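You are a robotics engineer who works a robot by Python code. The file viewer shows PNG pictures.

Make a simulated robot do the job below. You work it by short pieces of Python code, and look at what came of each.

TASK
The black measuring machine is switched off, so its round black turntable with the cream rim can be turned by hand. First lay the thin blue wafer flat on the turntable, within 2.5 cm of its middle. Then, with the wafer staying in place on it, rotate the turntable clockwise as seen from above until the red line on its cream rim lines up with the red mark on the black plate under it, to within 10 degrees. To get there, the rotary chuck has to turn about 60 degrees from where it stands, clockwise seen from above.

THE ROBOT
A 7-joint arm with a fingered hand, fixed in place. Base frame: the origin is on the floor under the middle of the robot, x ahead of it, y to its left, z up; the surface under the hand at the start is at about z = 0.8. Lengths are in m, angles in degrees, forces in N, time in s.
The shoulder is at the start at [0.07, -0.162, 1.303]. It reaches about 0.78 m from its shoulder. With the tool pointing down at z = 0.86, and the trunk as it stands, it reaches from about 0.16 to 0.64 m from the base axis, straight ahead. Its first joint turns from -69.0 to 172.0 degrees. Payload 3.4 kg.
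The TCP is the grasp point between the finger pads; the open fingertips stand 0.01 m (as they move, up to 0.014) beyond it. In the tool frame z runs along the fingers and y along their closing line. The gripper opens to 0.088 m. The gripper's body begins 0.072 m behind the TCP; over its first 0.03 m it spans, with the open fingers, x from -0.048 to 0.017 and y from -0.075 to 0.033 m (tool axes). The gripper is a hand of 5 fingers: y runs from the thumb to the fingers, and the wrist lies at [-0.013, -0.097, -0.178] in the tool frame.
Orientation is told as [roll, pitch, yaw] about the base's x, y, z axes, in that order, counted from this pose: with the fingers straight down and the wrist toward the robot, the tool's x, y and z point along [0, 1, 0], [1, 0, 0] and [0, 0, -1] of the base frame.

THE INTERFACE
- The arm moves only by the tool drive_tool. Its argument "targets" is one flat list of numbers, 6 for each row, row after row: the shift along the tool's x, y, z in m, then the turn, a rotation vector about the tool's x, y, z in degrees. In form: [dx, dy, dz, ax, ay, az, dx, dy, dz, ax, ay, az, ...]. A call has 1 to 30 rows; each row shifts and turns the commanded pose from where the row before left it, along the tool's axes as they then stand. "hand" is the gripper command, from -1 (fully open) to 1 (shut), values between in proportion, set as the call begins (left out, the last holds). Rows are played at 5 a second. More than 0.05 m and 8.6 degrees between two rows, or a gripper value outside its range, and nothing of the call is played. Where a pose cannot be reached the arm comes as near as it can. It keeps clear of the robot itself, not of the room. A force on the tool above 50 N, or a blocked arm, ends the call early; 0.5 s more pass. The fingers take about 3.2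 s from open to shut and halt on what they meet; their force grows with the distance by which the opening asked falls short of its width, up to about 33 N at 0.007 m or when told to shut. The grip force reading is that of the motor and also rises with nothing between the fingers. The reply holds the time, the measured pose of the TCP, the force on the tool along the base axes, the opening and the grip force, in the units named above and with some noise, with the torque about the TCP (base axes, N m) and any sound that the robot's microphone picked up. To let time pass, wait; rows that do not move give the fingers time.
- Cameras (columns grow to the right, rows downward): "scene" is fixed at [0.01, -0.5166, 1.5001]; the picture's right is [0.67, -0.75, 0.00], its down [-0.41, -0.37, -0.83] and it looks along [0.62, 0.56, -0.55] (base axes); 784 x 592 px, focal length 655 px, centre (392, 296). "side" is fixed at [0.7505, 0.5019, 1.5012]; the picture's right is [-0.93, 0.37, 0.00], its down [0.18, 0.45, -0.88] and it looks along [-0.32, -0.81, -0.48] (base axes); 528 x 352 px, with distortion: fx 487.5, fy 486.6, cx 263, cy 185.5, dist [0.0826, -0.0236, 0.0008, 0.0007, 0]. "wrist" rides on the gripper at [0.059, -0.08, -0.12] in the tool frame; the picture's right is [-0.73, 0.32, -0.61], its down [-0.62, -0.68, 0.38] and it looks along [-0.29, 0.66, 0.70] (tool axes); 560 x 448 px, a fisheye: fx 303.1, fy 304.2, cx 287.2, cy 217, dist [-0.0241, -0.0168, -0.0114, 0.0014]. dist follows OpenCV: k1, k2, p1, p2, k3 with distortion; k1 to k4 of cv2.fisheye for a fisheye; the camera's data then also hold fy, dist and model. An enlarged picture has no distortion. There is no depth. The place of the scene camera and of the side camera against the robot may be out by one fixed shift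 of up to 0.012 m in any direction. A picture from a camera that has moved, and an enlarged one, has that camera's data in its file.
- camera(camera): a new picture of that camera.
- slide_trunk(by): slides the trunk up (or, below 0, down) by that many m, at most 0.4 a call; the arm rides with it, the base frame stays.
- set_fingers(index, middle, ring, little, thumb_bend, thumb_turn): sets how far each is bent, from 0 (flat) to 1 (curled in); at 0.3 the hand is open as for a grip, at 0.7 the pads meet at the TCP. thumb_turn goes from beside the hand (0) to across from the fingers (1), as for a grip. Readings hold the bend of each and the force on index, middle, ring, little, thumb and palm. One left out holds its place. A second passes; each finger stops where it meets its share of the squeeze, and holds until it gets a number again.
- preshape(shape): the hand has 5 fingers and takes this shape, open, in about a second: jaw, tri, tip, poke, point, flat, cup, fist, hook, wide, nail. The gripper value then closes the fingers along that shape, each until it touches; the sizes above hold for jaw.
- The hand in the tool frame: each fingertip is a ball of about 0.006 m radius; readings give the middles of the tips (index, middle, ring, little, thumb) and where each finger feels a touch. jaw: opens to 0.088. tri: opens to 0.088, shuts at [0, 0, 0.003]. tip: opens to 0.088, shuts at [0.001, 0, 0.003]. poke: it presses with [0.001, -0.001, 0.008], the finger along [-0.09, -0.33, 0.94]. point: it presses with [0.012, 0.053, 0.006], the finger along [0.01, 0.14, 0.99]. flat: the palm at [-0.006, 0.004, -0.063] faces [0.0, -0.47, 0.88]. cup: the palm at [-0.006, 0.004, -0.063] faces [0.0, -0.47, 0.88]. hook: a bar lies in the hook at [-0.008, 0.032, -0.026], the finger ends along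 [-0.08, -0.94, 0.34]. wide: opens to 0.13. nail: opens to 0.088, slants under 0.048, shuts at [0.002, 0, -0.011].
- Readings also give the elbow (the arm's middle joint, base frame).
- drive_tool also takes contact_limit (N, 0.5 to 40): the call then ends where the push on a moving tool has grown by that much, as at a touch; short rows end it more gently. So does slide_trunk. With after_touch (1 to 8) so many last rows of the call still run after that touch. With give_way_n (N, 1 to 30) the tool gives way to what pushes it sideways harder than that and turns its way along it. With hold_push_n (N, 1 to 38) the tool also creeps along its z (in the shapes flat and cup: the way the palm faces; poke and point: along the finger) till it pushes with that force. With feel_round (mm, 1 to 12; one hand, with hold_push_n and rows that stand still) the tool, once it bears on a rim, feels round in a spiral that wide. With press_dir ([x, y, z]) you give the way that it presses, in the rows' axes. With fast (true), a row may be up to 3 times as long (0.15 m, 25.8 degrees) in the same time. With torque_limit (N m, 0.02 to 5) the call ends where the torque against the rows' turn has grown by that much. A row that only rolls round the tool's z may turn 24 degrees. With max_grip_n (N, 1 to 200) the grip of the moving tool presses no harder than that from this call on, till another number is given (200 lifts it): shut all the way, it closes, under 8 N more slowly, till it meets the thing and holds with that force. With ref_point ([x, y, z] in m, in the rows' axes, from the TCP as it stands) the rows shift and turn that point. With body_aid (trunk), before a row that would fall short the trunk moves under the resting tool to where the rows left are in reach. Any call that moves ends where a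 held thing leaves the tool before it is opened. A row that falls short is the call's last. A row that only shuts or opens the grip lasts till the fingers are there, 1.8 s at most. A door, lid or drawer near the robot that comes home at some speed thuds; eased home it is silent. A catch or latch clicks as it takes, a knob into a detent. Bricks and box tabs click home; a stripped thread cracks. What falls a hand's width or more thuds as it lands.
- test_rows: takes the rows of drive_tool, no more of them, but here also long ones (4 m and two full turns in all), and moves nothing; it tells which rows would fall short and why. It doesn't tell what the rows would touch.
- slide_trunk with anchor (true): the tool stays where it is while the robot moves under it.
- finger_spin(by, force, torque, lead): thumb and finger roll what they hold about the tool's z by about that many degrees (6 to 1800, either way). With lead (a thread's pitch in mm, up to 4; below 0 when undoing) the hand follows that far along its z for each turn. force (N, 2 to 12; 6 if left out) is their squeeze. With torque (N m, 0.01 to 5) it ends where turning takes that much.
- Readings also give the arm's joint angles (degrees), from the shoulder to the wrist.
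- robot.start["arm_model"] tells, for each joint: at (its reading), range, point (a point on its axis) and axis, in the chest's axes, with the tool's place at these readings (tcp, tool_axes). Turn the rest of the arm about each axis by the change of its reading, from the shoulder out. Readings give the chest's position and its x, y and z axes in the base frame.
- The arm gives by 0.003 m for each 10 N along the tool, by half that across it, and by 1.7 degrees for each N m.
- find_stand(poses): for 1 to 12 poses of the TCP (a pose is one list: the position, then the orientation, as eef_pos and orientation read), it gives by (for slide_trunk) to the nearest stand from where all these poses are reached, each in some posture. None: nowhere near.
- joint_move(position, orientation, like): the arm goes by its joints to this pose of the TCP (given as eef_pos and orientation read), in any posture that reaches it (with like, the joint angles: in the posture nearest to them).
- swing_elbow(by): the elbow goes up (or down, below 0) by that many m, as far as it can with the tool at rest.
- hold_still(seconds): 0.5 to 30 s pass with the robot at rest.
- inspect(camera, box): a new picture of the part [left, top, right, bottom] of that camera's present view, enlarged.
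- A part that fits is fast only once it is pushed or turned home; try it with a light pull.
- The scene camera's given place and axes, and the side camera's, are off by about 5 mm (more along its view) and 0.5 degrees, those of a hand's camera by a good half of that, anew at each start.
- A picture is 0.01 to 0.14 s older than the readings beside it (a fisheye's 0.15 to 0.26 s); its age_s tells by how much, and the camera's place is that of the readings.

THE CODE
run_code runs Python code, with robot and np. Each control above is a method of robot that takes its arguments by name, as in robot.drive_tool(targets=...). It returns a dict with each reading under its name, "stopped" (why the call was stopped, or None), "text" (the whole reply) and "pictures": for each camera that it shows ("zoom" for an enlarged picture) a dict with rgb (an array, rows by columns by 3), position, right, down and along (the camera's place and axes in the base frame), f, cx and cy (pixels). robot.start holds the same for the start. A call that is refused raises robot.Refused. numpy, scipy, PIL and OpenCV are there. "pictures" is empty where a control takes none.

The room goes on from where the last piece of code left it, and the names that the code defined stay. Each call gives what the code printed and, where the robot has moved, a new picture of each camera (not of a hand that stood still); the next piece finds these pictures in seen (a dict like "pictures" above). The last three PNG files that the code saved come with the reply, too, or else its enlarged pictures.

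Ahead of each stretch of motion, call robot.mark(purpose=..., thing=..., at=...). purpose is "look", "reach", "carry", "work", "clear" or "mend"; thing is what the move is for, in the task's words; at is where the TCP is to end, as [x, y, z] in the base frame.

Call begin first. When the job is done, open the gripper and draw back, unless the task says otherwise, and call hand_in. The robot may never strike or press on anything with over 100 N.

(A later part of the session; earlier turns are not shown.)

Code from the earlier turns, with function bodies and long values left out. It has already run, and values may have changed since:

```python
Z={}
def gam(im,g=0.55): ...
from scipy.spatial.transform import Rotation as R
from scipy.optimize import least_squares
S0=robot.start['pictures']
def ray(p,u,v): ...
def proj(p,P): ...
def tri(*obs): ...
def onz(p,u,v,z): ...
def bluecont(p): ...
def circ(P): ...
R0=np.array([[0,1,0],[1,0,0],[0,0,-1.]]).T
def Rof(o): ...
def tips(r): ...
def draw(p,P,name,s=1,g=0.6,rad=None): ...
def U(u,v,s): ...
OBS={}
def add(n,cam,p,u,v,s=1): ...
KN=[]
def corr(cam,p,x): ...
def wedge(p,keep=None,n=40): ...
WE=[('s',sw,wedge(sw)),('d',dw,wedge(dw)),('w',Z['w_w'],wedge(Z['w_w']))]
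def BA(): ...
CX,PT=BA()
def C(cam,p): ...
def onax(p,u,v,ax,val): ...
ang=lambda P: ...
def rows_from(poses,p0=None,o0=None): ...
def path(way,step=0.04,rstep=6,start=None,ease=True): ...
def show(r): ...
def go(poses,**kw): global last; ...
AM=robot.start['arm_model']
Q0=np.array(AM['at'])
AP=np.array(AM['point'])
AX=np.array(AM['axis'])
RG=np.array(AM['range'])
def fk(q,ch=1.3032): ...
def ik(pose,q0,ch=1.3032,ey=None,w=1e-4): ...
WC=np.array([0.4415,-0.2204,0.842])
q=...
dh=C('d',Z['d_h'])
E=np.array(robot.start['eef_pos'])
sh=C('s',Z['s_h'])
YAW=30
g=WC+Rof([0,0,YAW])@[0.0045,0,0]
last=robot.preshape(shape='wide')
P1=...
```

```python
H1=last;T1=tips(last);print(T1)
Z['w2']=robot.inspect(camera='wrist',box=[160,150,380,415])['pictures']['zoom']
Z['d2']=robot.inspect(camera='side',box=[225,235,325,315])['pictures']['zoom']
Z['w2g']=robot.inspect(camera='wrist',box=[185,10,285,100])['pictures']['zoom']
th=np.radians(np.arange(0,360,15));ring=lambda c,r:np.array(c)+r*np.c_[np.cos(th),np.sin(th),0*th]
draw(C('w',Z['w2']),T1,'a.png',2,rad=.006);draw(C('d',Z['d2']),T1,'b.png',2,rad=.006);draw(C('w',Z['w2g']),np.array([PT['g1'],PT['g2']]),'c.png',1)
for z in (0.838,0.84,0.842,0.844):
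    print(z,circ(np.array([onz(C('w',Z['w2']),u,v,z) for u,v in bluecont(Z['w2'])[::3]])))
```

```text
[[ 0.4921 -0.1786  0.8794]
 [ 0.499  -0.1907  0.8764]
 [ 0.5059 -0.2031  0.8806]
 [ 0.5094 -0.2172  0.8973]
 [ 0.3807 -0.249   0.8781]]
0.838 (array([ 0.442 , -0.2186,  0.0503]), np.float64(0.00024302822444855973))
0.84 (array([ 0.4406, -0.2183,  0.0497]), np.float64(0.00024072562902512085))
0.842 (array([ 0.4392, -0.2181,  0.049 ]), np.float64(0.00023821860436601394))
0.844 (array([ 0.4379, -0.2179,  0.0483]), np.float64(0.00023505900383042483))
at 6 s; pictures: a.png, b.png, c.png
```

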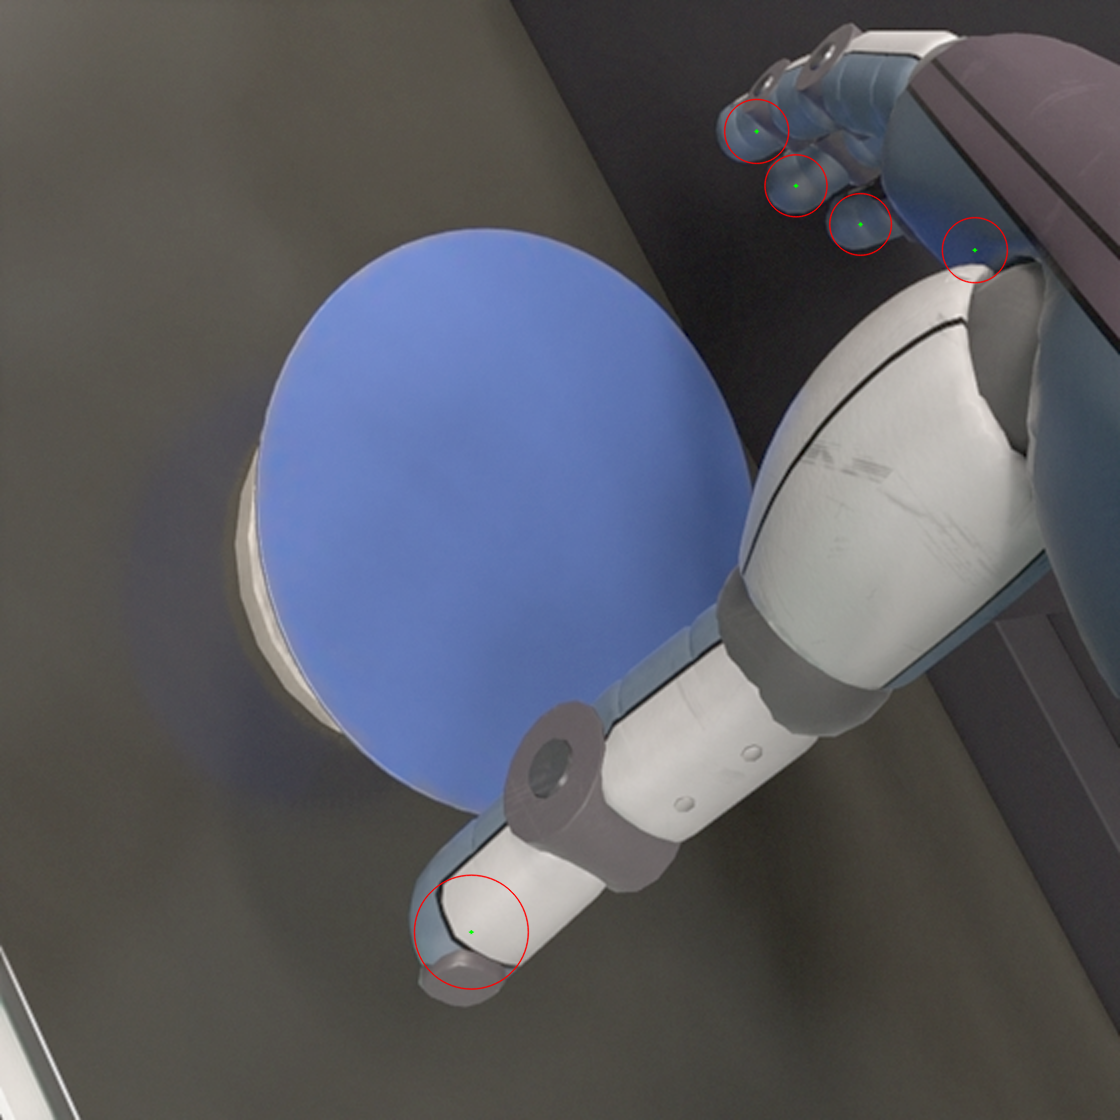

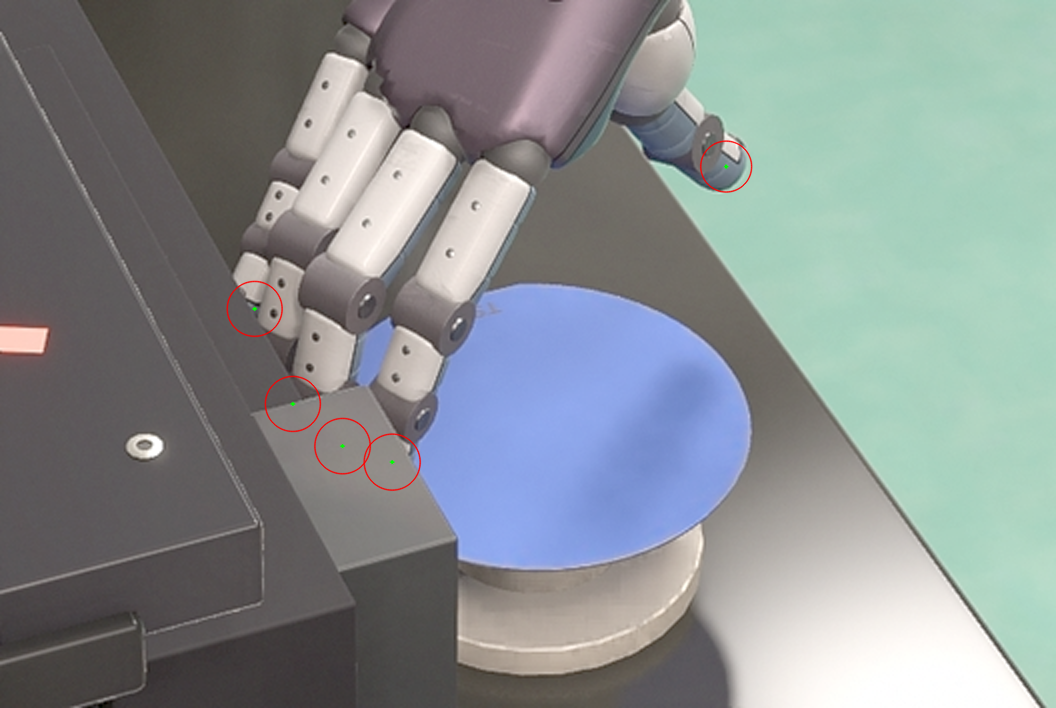

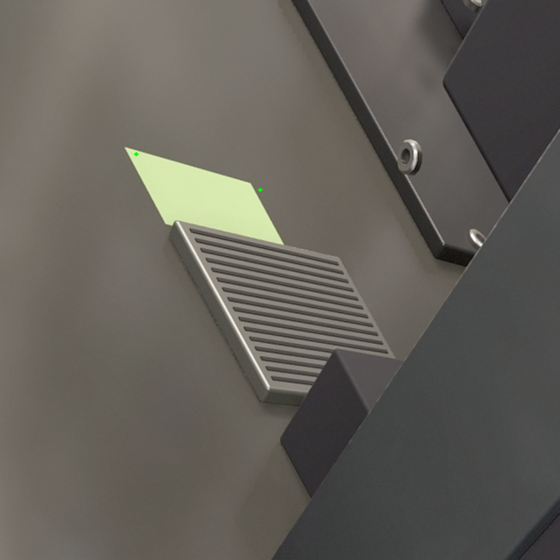

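```python
add('g1','w',Z['w2g'],124,147);add('g2','w',Z['w2g'],252,183);add('sc1','w',Z['w2g'],408,156)
for i,uv in [(0,(750,131)),(1,(797,184)),(2,(858,221)),(4,(468,927))]: KN.append(('w',Z['w2'],*U(*uv,2),T1[i],0.0006))
KN.append(('d',Z['d2'],*U(721,166,2),T1[4],0.001))
WE.append(('w',Z['w2'],wedge(C('w',Z['w2']),n=120)))
CX,PT=BA()
TC=np.mean([PT['s1'],PT['s4'],PT['s3'],PT['s6']],0);print('TC',TC,PT['g1'],np.linalg.norm(PT['f1']-PT['f2']),np.linalg.norm(PT['s1']-PT['s4'])/2)
for z in (0.838,0.84,0.842):
    print(z,circ(np.array([onz(C('w',Z['w2']),u,v,z) for u,v in bluecont(Z['w2'])[::3]])))
z=robot.inspect(camera='wrist',box=[160,290,255,365])['pictures']['zoom']
draw(z,None,'a.png',2)
```

```text
cost 162.21237800930876 477 max 90.62614098726897
[[ 0.0021  0.0046  0.0023 -0.0054 -0.0035  0.0014]
 [-0.0001 -0.0008  0.0064 -0.0024 -0.0012 -0.0011]
 [-0.     -0.0013 -0.0046 -0.0043 -0.0028  0.0057]] [-0.0008 -0.0031 -0.0022]
wafer [ 0.4399 -0.2188  0.8416  0.0495] [0.0006 0.0004 0.0008 0.0002]
TC [ 0.7049 -0.1409  1.048 ] [0.5515 0.0747 0.8015] 0.03246941014369796 0.09314758340287356
0.838 (array([ 0.4421, -0.2188,  0.0503]), np.float64(0.0002574141992571846))
0.84 (array([ 0.4407, -0.2186,  0.0497]), np.float64(0.00025438530221040534))
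0.842 (array([ 0.4394, -0.2184,  0.049 ]), np.float64(0.00025076622156592135))
at 6 s; pictures: a.png
```

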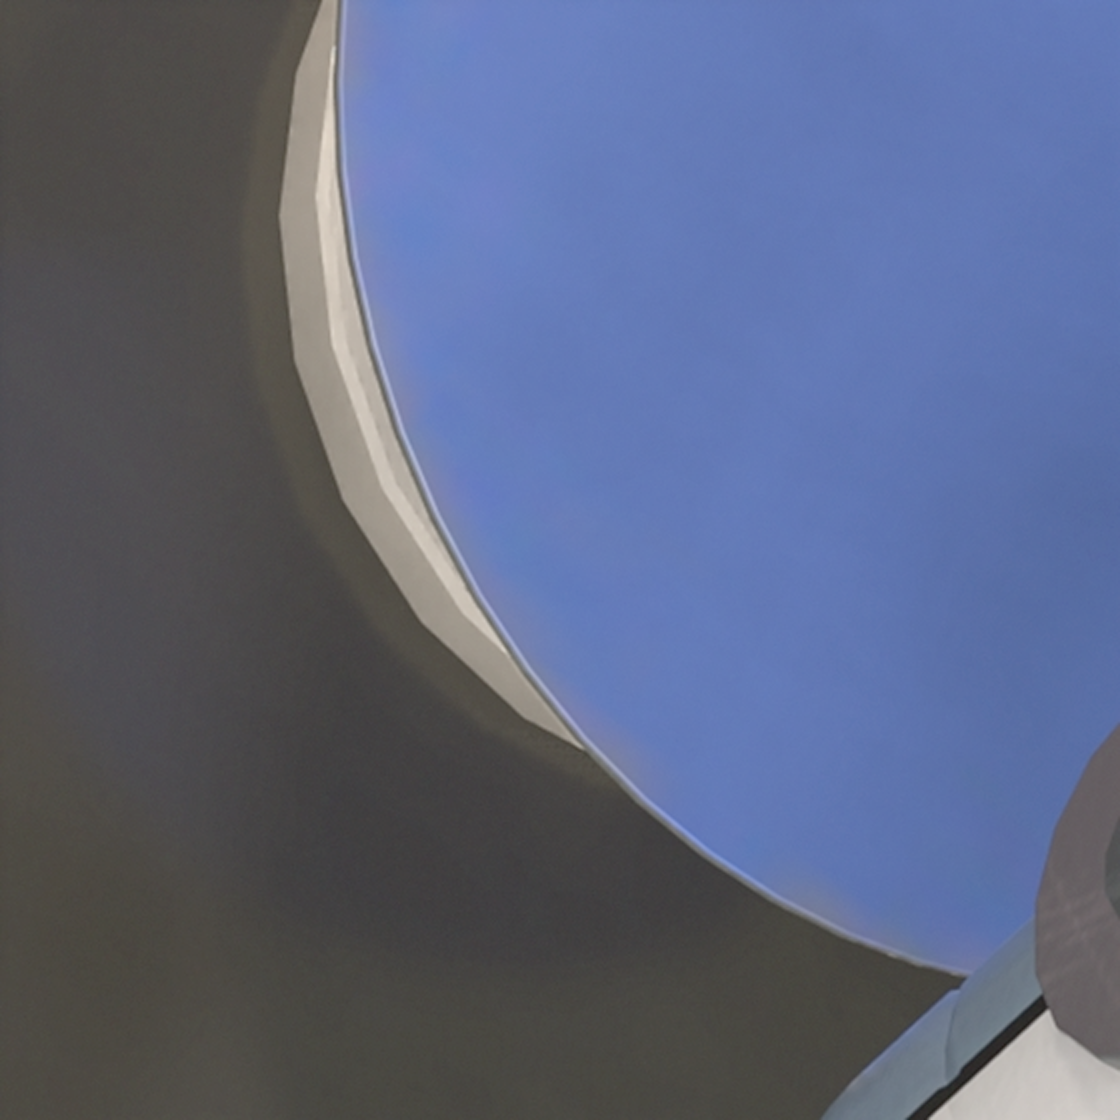

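```python
OBS['sc1'].pop();CX,PT=BA()
TC=np.mean([PT['s1'],PT['s4'],PT['s3'],PT['s6']],0);print('TC',TC,PT['g1'])
for z in (0.839,0.84,0.841):
    print(z,circ(np.array([onz(C('w',Z['w2']),u,v,z) for u,v in bluecont(Z['w2'])[::3]])))
print('tcp by camera',Z['w2']['position']-Rof(last['orientation'])@[0.059,-0.08,-0.12])
WC=np.array([0.4405,-0.2187,0.8403])
if np.linalg.norm(CX[21:24]-WC)<0.002:
    g=WC+Rof([0,0,YAW])@[0.0045,0.0005,0]
    r=go(path([[g[0],g[1],0.8365,0,0,YAW]],step=0.015),hand=-0.72)
    print(tips(r))
```

```text
cost 14.181441286657424 474 max 2.203957085587731
[[ 0.0042  0.007   0.0022 -0.0026 -0.0061  0.0018]
 [-0.0004 -0.0007  0.0073 -0.0023 -0.0008 -0.0014]
 [-0.0001 -0.0015 -0.0048 -0.0047 -0.0028  0.0057]] [-0.0008 -0.0048 -0.0034]
wafer [ 0.4397 -0.2188  0.8417  0.0494] [0.0006 0.0004 0.0008 0.0002]
TC [ 0.7046 -0.1408  1.048 ] [0.5509 0.075  0.8023]
0.839 (array([ 0.4413, -0.2187,  0.0501]), np.float64(0.000253874256983172))
0.84 (array([ 0.4407, -0.2186,  0.0497]), np.float64(0.0002520823103910677))
0.841 (array([ 0.44  , -0.2185,  0.0494]), np.float64(0.00025028734767439803))
tcp by camera [ 0.4384 -0.2144  0.869 ]
t: 6.9
eef_pos: [0.4378, -0.2145, 0.8329]
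orientation: [0.0, 0.0, 30.0]
ft_force: [-0.6, 0.3, 0.7]
wrist_torque: [0.01, 0.02, 0.05]
opening: 0.111
grasp_force: 0.0
shape: wide
bend: [0.22, 0.22, 0.2, 0.13, 0.0, 1.0]
finger forces: [0.1, 0.0, 0.0, 0.0, 0.0, 0.0]
fingertips: [[0.0037, 0.0616, -0.0048], [-0.0093, 0.0621, -0.0039], [-0.0232, 0.063, -0.006], [-0.0366, 0.0581, -0.0239], [-0.0007, -0.0617, -0.0049]]
joint angles: [49.2, 58.0, -95.9, 95.8, -153.0, 21.6, -133.8]
elbow: [0.2105, -0.4061, 1.1765]
joints allow a turn about the tool's z of: [20.0, -40.0]
trunk travel left (down, up): [-0.789, 0.151]
chest position: [0.0011, -0.0029, 1.3038]
chest axes: [[1.0, 0.0, -0.0005], [0.0, 1.0, 0.002], [0.0005, -0.002, 1.0]]
[[ 0.4893 -0.1805  0.8377]
 [ 0.4962 -0.1915  0.8368]
 [ 0.504  -0.2031  0.8389]
 [ 0.5064 -0.2171  0.8568]
 [ 0.3847 -0.246   0.8378]]
at 7 s; pictures: scene, wrist, side
```

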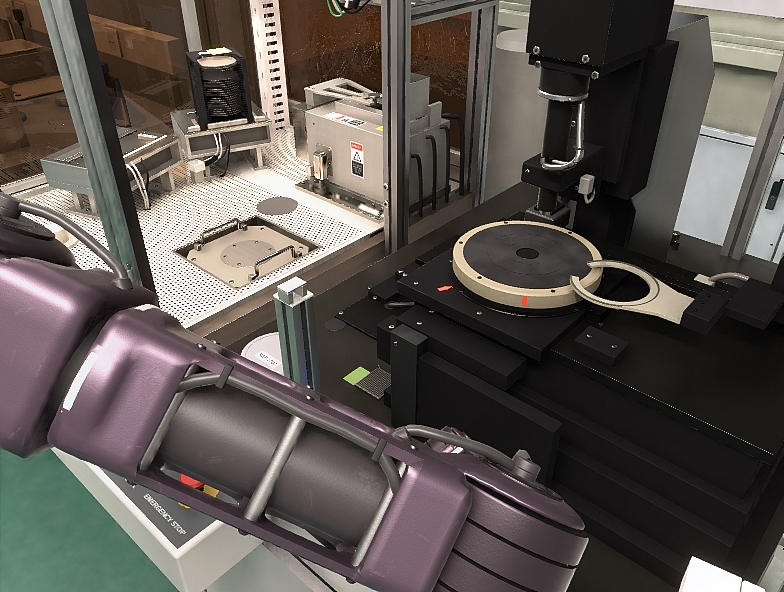

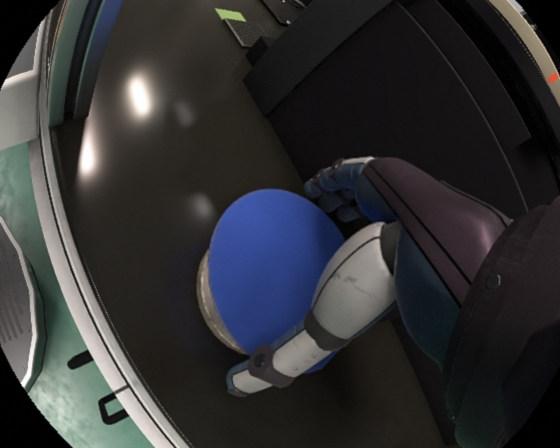

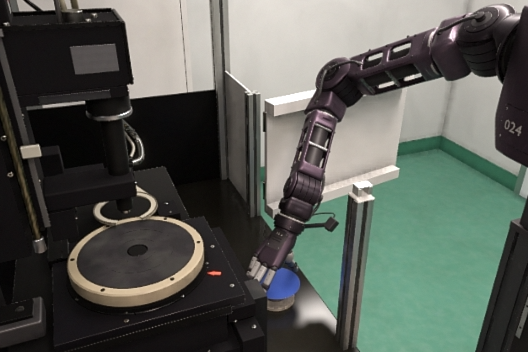

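```python
Z['w3']=robot.inspect(camera='wrist',box=[180,150,380,410])['pictures']['zoom']
w0=S0['wrist'];M0=Rof(robot.start['orientation'])
CAMT=M0.T@(w0['position']-np.array(robot.start['eef_pos']));CAMR=M0.T@np.stack([w0[k] for k in('right','down','along')],1)
def tcp_cam(p):
    M=np.stack([p[k] for k in('right','down','along')],1)@CAMR.T
    return p['position']-M@CAMT,R.from_matrix(M@R0.T).as_euler('xyz',degrees=True)
print(tcp_cam(Z['w3']),tcp_cam(seen['wrist']),tcp_cam(Z['w2']))
for z in (0.839,0.84,0.841,0.842):
    print(z,circ(np.array([onz(C('w',Z['w3']),u,v,z) for u,v in bluecont(Z['w3'])[::3]])),circ(np.array([onz(C('w',Z['w2']),u,v,z) for u,v in bluecont(Z['w2'])[::3]]))[0])
draw(C('w',Z['w3']),tips(last),'a.png',2,rad=.006)
```

```text
(array([ 0.4388, -0.2135,  0.8333]), array([ 0.0482,  0.0965, 30.002 ])) (array([ 0.4388, -0.2135,  0.8333]), array([ 0.0482,  0.0965, 30.002 ])) (array([ 0.4392, -0.2145,  0.8695]), array([-0.034 , -0.0812, 29.9985]))
0.839 (array([ 0.4302, -0.2076,  0.0342]), np.float64(0.004637988891575656)) [ 0.4413 -0.2187  0.0501]
0.84 (array([ 0.4294, -0.2076,  0.0339]), np.float64(0.004596751648052653)) [ 0.4407 -0.2186  0.0497]
0.841 (array([ 0.4286, -0.2075,  0.0336]), np.float64(0.0045554964797685435)) [ 0.44   -0.2185  0.0494]
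0.842 (array([ 0.4279, -0.2075,  0.0333]), np.float64(0.0045140055201507885)) [ 0.4393 -0.2184  0.0491]
at 7 s; pictures: a.png
```

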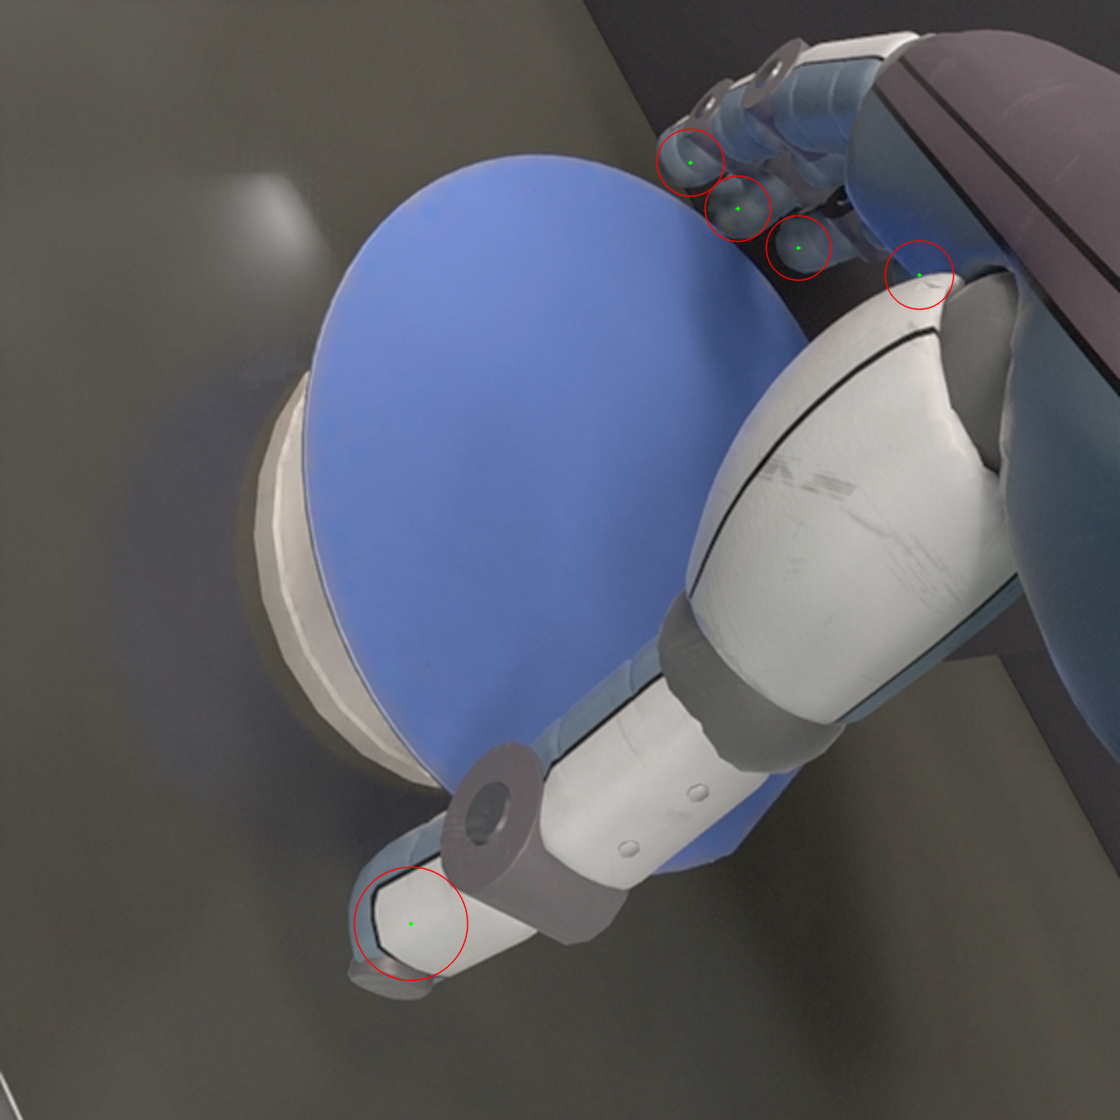

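```python
def circ(P,n=300):
    P=P[:,:2];rng=np.random.default_rng(0);best=(0,None)
    for _ in range(n):
        a=P[rng.choice(len(P),3,replace=False)]
        try:s=np.linalg.solve(np.c_[2*a,np.ones(3)],(a**2).sum(1))
        except Exception:continue
        x=np.r_[s[:2],np.sqrt(s[2]+s[:2]@s[:2])]
        k=(np.abs(np.linalg.norm(P-x[:2],axis=1)-x[2])<.0004).sum()
        if k>best[0] and .035<x[2]<.065:best=(k,x)
    r=least_squares(lambda x:np.linalg.norm(P-x[:2],axis=1)-x[2],best[1],loss='cauchy',f_scale=0.0002)
    return r.x,round(best[0]/len(P),2)
def wfit(cam,p,z): return circ(np.array([onz(C(cam,p),u,v,z) for u,v in bluecont(p)[::3]]))
for z in (0.838,0.839,0.84,0.841,0.842): print(z,wfit('w',Z['w3'],z),wfit('w',Z['w2'],z))
c=wfit('w',Z['w3'],0.84)[0]
assert np.linalg.norm(c[:2]-WC[:2])<0.002 and abs(c[2]-0.0498)<0.0008
last=robot.drive_tool(targets=[0,0,-0.0025,0,0,0]+[0]*6*5,hand=1,max_grip_n=6);print(last['text']);print(tips(last))
```

```text
0.838 (array([ 0.4429, -0.2198,  0.0505]), np.float64(0.51)) (array([ 0.4421, -0.2189,  0.0504]), np.float64(0.59))
0.839 (array([ 0.442 , -0.2197,  0.05  ]), np.float64(0.51)) (array([ 0.4414, -0.2187,  0.0501]), np.float64(0.59))
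0.84 (array([ 0.4411, -0.2195,  0.0496]), np.float64(0.51)) (array([ 0.4407, -0.2186,  0.0497]), np.float64(0.6))
0.841 (array([ 0.4402, -0.2193,  0.0492]), np.float64(0.51)) (array([ 0.44  , -0.2185,  0.0494]), np.float64(0.6))
0.842 (array([ 0.4393, -0.2192,  0.0488]), np.float64(0.51)) (array([ 0.4393, -0.2184,  0.0491]), np.float64(0.6))
t: 8.6
eef_pos: [0.4392, -0.2151, 0.8348]
orientation: [0.1, 0.0, 30.0]
ft_force: [-1.0, -0.8, 1.9]
mean force: [-0.04, 0.34, 0.28]
wrist_torque: [-0.02, 0.01, 0.02]
opening: 0.1053
grasp_force: 5.9
shape: wide
bend: [0.31, 0.34, 0.34, 0.36, 0.08, 1.0]
finger forces: [1.0, 0.2, 0.3, 0.0, 2.1, 0.0]
fingertips: [[0.0049, 0.0509, 0.0009], [-0.0085, 0.0454, 0.0044], [-0.0232, 0.0453, 0.0006], [-0.0359, 0.0452, -0.014], [0.0001, -0.0585, -0.0035]]
touch: [[0.0049, 0.0454, -0.0097], [-0.0083, 0.0462, -0.01], [-0.0224, 0.0433, -0.0092], -, [0.0, -0.0528, -0.0031]]
joint angles: [49.5, 58.3, -96.2, 96.1, -152.6, 21.6, -134.0]
elbow: [0.2118, -0.4082, 1.1785]
joints allow a turn about the tool's z of: [20.0, -40.0]
trunk travel left (down, up): [-0.789, 0.151]
chest position: [0.0008, -0.003, 1.3038]
chest axes: [[1.0, 0.0, -0.0002], [0.0, 1.0, 0.002], [0.0002, -0.002, 1.0]]
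[[ 0.4808 -0.1854  0.8339]
 [ 0.4828 -0.1998  0.8304]
 [ 0.49   -0.2125  0.8342]
 [ 0.4963 -0.2236  0.8487]
 [ 0.3885 -0.2443  0.8383]]
at 9 s; pictures: scene, wrist, side
```

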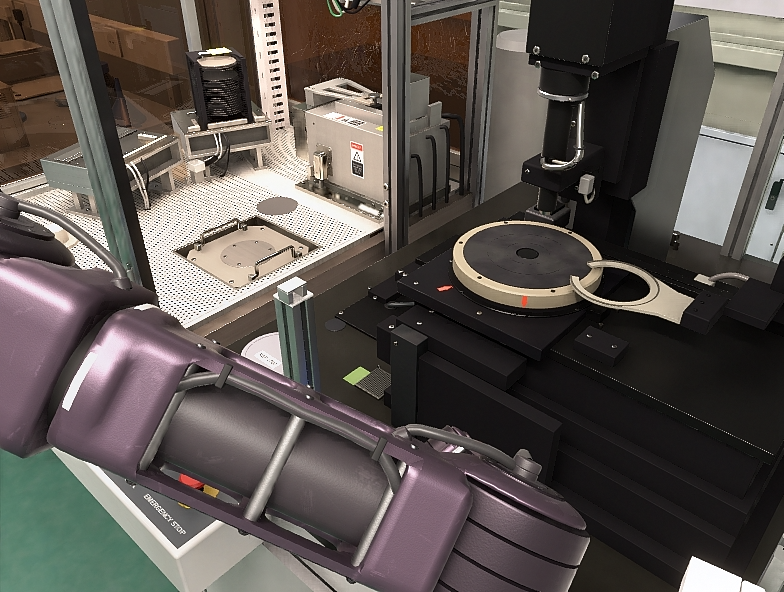

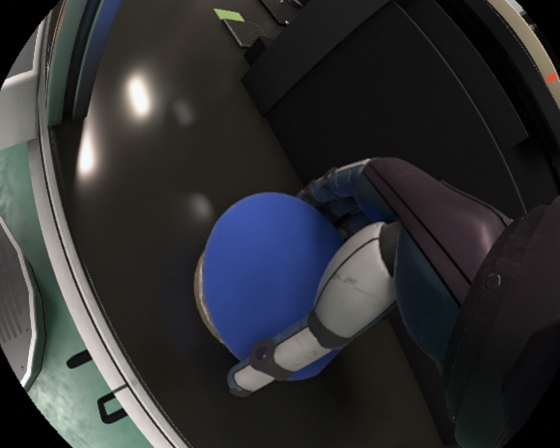

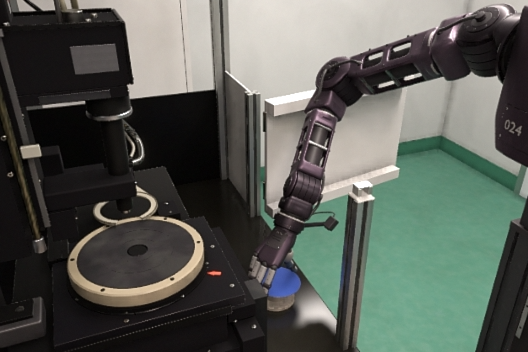

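```python
Z['w4']=robot.inspect(camera='wrist',box=[180,150,380,410])['pictures']['zoom']
Z['d4']=robot.inspect(camera='side',box=[230,250,320,315])['pictures']['zoom']
def touches(r): return np.array(r['eef_pos'])+np.array([t for t in r['touch'] if t is not None and not isinstance(t,str)])@Rof(r['orientation']).T
print(last['touch'])
draw(C('w',Z['w4']),touches(last),'a.png',2);draw(C('d',Z['d4']),touches(last),'b.png',2)
def wpose(p,x0):
    q=C('w',p);c=bluecont(p)[::3];D=np.array([ray(q,u,v)[1] for u,v in c])
    P,o=tcp_cam(p);M=Rof(o);O=M.T@(q['position']-P);D=D@M
    def f(x):
        n=np.array([-x[3],-x[4],1]);t=((x[:3]-O)@n)/(D@n)
        return np.linalg.norm(O+D*t[:,None]-x[:3],axis=1)-0.0498
    x=np.array(x0,float)
    for s in(.001,.0004,.00015): r=least_squares(f,x,loss='cauchy',f_scale=s,x_scale=[.001]*3+[.02]*2);x=r.x
    return x,(np.abs(r.fun)<.0003).mean()
print(wpose(Z['w3'],[-.005,0,-.006,0,0]),wpose(Z['w4'],[-.005,-.003,-.006,0,-.06]))
```

```text
[[0.0049, 0.0454, -0.0097], [-0.0083, 0.0462, -0.01], [-0.0224, 0.0433, -0.0092], None, [0.0, -0.0528, -0.0031]]
(array([-0.0059,  0.0206,  0.0303, -0.4034, -0.1786]), np.float64(0.27697841726618705)) (array([-0.0067,  0.0167,  0.0339, -0.4081, -0.2285]), np.float64(0.26277372262773724))
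at 9 s; pictures: a.png, b.png
```

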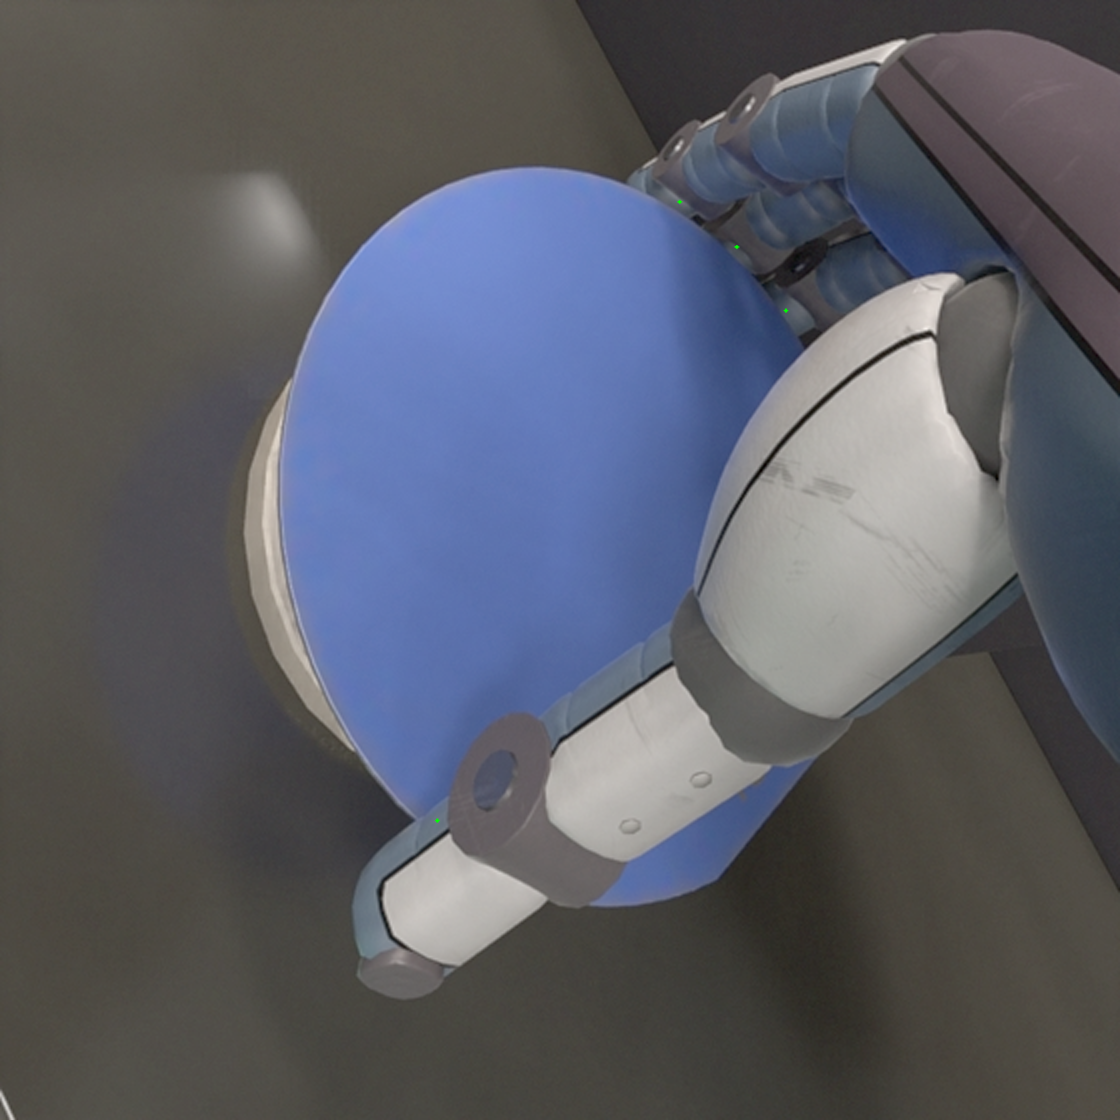

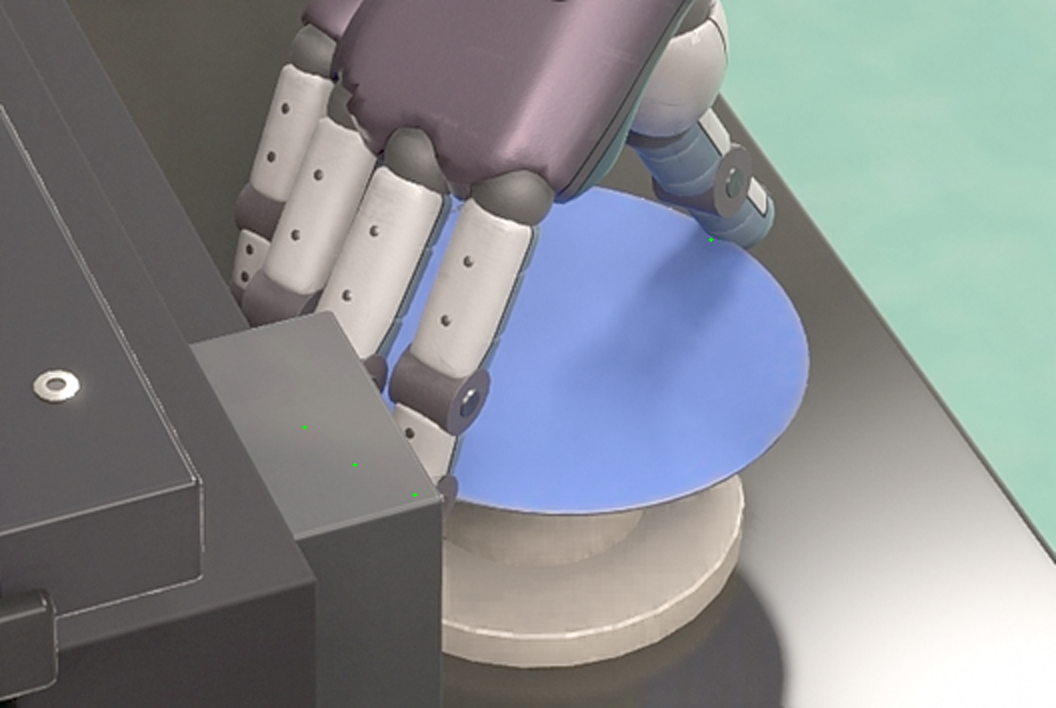

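```python
CMD=np.array([0.439,-0.2147,0.8355,0,0,30.])
def mv(way,step=0.03,rstep=5,still=0,ease=True,**kw):
    global last,CMD
    P=path(way,step=step,rstep=rstep,start=list(CMD),ease=ease)
    last=robot.drive_tool(targets=rows_from(P,CMD[:3],CMD[3:])+[0.]*6*still,**kw);print(last['text'])
    CMD=np.array(P[-1]) if not last['stopped'] else np.r_[last['eef_pos'],last['orientation']]
    return last
robot.mark(purpose='carry',thing='thin blue wafer',at=[0.649,-0.129,1.052])
r=mv([[0.439,-0.2147,0.86,0,0,30]],step=0.012)
```

```text
t: 9.9
eef_pos: [0.4401, -0.2136, 0.8555]
orientation: [0.1, 0.0, 30.0]
ft_force: [0.8, -0.2, 0.2]
wrist_torque: [0.0, -0.01, -0.02]
opening: 0.096
grasp_force: 0.1
shape: wide
bend: [0.32, 0.41, 0.39, 0.38, 0.1, 1.0]
finger forces: [0.0, 0.0, 0.0, 0.0, 0.1, 0.0]
fingertips: [[0.0052, 0.0483, 0.0028], [-0.009, 0.0381, 0.0023], [-0.0224, 0.0393, 0.0], [-0.0357, 0.0431, -0.0131], [0.001, -0.0609, -0.0053]]
joint angles: [52.3, 60.3, -96.9, 100.1, -150.3, 23.9, -135.0]
elbow: [0.2077, -0.4172, 1.1883]
joints allow a turn about the tool's z of: [20.0, -10.0]
trunk travel left (down, up): [-0.789, 0.151]
chest position: [0.0001, -0.0022, 1.3032]
chest axes: [[1.0, 0.0, -0.0005], [0.0, 1.0, 0.002], [0.0005, -0.002, 1.0]]
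stopped in row 4: the held thing left the tool; the commanded pose is now the measured one
at 10 s; pictures: scene, wrist, side
```

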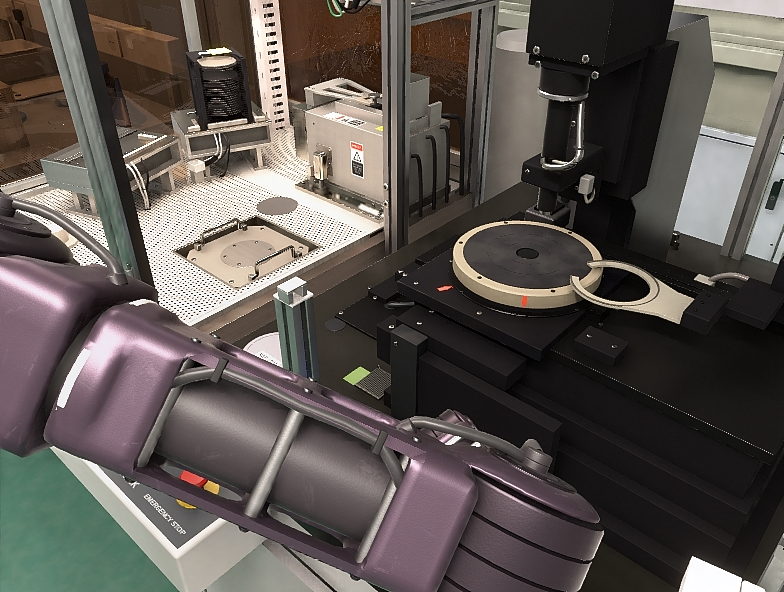

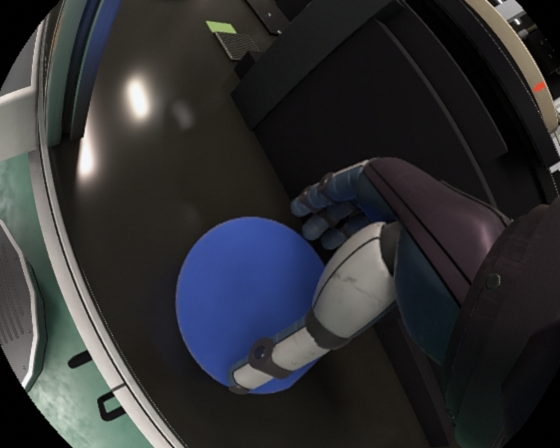

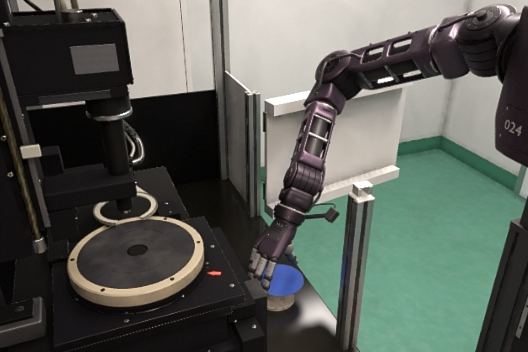

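```python
Z['w5']=robot.inspect(camera='wrist',box=[165,150,380,410])['pictures']['zoom']
Z['d5']=robot.inspect(camera='side',box=[230,250,320,315])['pictures']['zoom']
for z in(0.839,0.84,0.841):print(z,wfit('w',Z['w5'],z),wfit('d',Z['d5'],z),wfit('d',Z['d_w'],z))
print(tips(last))
draw(C('w',Z['w5']),tips(last),'a.png',2,rad=.006);draw(C('d',Z['d5']),tips(last),'b.png',2,rad=.006)
d4=C('d',Z['d4'])
for uv,z in [((640,515),0.807),((540,563),0.807),((742,520),0.807),((540,634),0.807),((540,667),0.801)]:print(uv,np.linalg.norm(onz(d4,*U(*uv,2),z)[:2]-[0.44,-0.219]))
```

```text
0.839 (array([ 0.4309, -0.226 ,  0.0504]), np.float64(0.56)) (array([ 0.4273, -0.2276,  0.0495]), np.float64(0.49)) (array([ 0.4384, -0.2217,  0.0496]), np.float64(0.67))
0.84 (array([ 0.4302, -0.2258,  0.05  ]), np.float64(0.56)) (array([ 0.4278, -0.2265,  0.0494]), np.float64(0.49)) (array([ 0.4388, -0.2206,  0.0495]), np.float64(0.67))
0.841 (array([ 0.4295, -0.2256,  0.0496]), np.float64(0.56)) (array([ 0.4283, -0.2254,  0.0493]), np.float64(0.49)) (array([ 0.4393, -0.2196,  0.0495]), np.float64(0.67))
[[ 0.4793 -0.1849  0.8527]
 [ 0.4776 -0.2023  0.8532]
 [ 0.4853 -0.2133  0.8555]
 [ 0.4953 -0.223   0.8685]
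 [ 0.3869 -0.2432  0.8608]]
(640, 515) 0.021158844880005252
(540, 563) 0.018563025192329483
(742, 520) 0.04021055793515601
(540, 634) 0.03736544624537606
(540, 667) 0.039558090509148464
at 12 s; pictures: a.png, b.png
```

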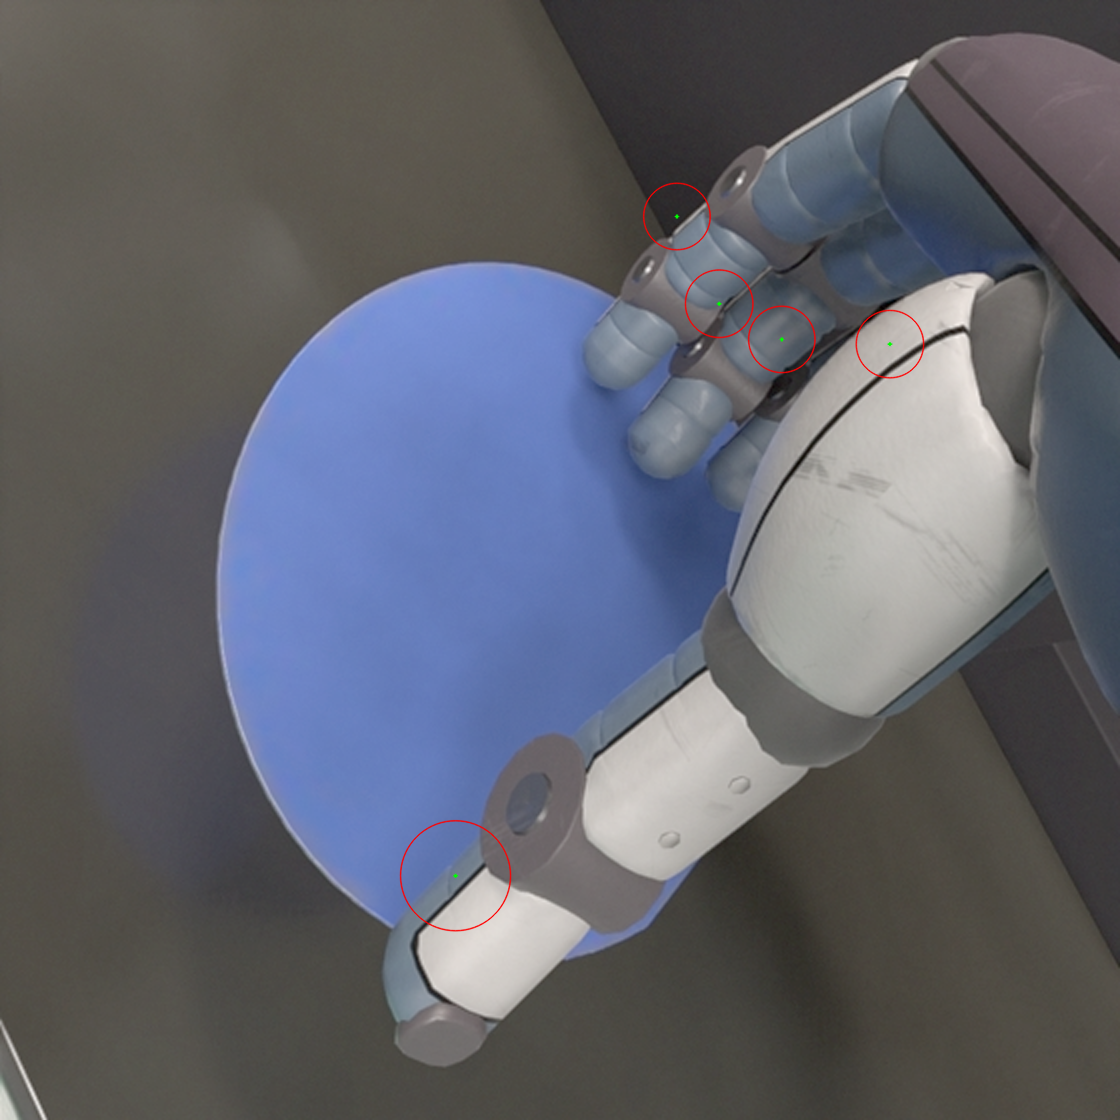

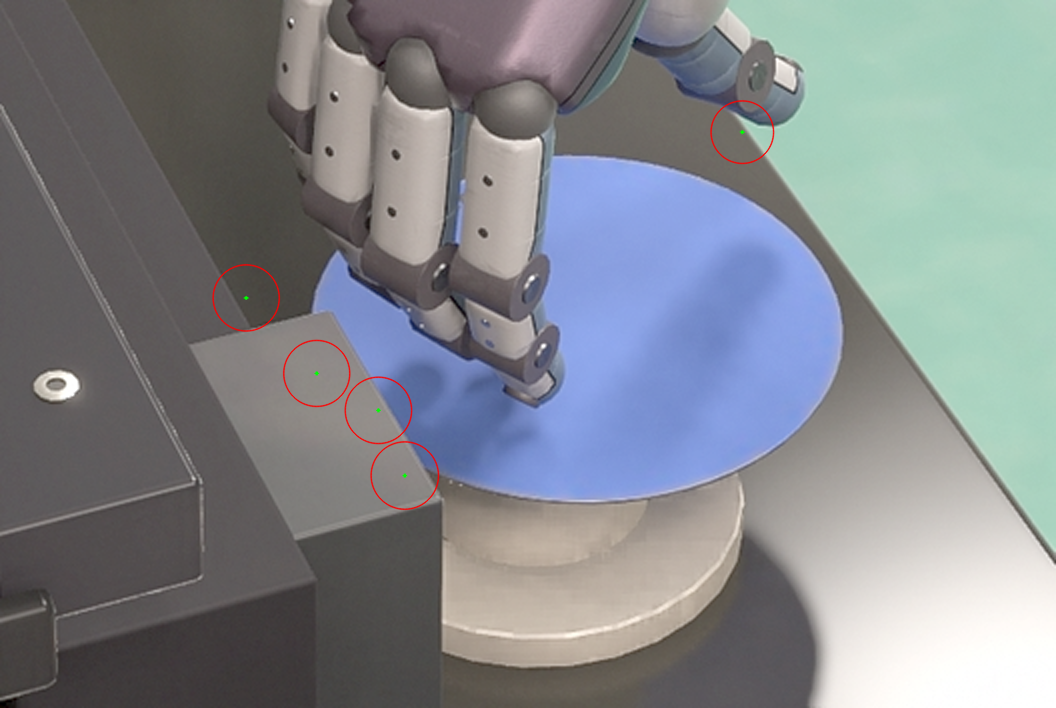

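```python
def wpose2(views,x0):
    dat=[]
    for cam,p in views:
        q=C(cam,p);c=bluecont(p)[::3];D=np.array([ray(q,u,v)[1] for u,v in c]);dat.append([q['position'],D])
    def f1(x,O,D):
        n=np.array([-x[3],-x[4],1]);t=((x[:3]-O)@n)/(D@n)
        return np.linalg.norm(O+D*t[:,None]-x[:3],axis=1)-0.0497
    x=np.array(x0,float)
    for gate in(.004,.002,.001,.0006):
        sel=[(O,D[np.abs(f1(x,O,D))<gate]) for O,D in dat]
        r=least_squares(lambda x:np.concatenate([f1(x,O,D) for O,D in sel]+[(x[:3]-x0[:3])*.02]),x,loss='cauchy',f_scale=gate/4,x_scale=[.001]*3+[.02]*2);x=r.x
    return x,[len(D) for O,D in sel],np.median(np.abs(r.fun))
print('rest0',wpose2([('w',Z['w3']),('d',Z['d_w'])],np.array([.44,-.219,.84,0,0])))
print('grip ',wpose2([('w',Z['w4']),('d',Z['d4'])],np.array([.438,-.221,.841,0.02,0.01])))
print('rest1',wpose2([('w',Z['w5']),('d',Z['d5'])],np.array([.429,-.226,.84,0,0])))
print(robot.test_rows(targets=[0,0,0,0,0,0])['text'])
dh=C('d',Z['d_h']);wf=C('w',Z['w_f'])
print('jaw thumb IP cap',R0.T@(tri((dh,*U(768,458,2)),(wf,*U(272,777,2)))[0]-E))
for nm,a,b in[('4',(734,181),(492,779)),('5',(757,74),(528,803)),('2',(708,140),(548,768))]:
    P,o=tcp_cam(Z['w'+nm]);X,e=tri((C('d',Z['d'+nm]),*U(*a,2)),(C('w',Z['w'+nm]),*U(*b,2)));print(nm,'thumb IP cap',Rof(o).T@(X-P),e)
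```

```text
rest0 (array([ 0.4401, -0.2198,  0.8409, -0.019 ,  0.0096]), [141, 117], np.float64(0.0001403395665939347))
grip  (array([ 0.4378, -0.2226,  0.8413,  0.0336,  0.0318]), [144, 53], np.float64(0.00010424134550894235))
rest1 (array([ 0.4293, -0.2256,  0.841 , -0.0151,  0.0106]), [152, 99], np.float64(0.00010879274799883987))
every row is in reach
fingertips at the last pose, as now bent (base frame): [[0.437, -0.209, 0.853], [0.445, -0.221, 0.853], [0.452, -0.233, 0.856], [0.46, -0.243, 0.866], [0.39, -0.243, 0.858]]
jaw thumb IP cap [ 0.0082 -0.0456 -0.0161]
4 thumb IP cap [ 0.0051 -0.0513 -0.0201] [0.0003231110726396781, 0.0003231110726395546]
5 thumb IP cap [ 0.0063 -0.0556 -0.0243] [0.00022959967841986082, 0.00022959967841974617]
2 thumb IP cap [ 0.0057 -0.0548 -0.0251] [0.0004820805707063063, 0.0004820805707063505]
at 14 s; pictures: scene, wrist, side
```

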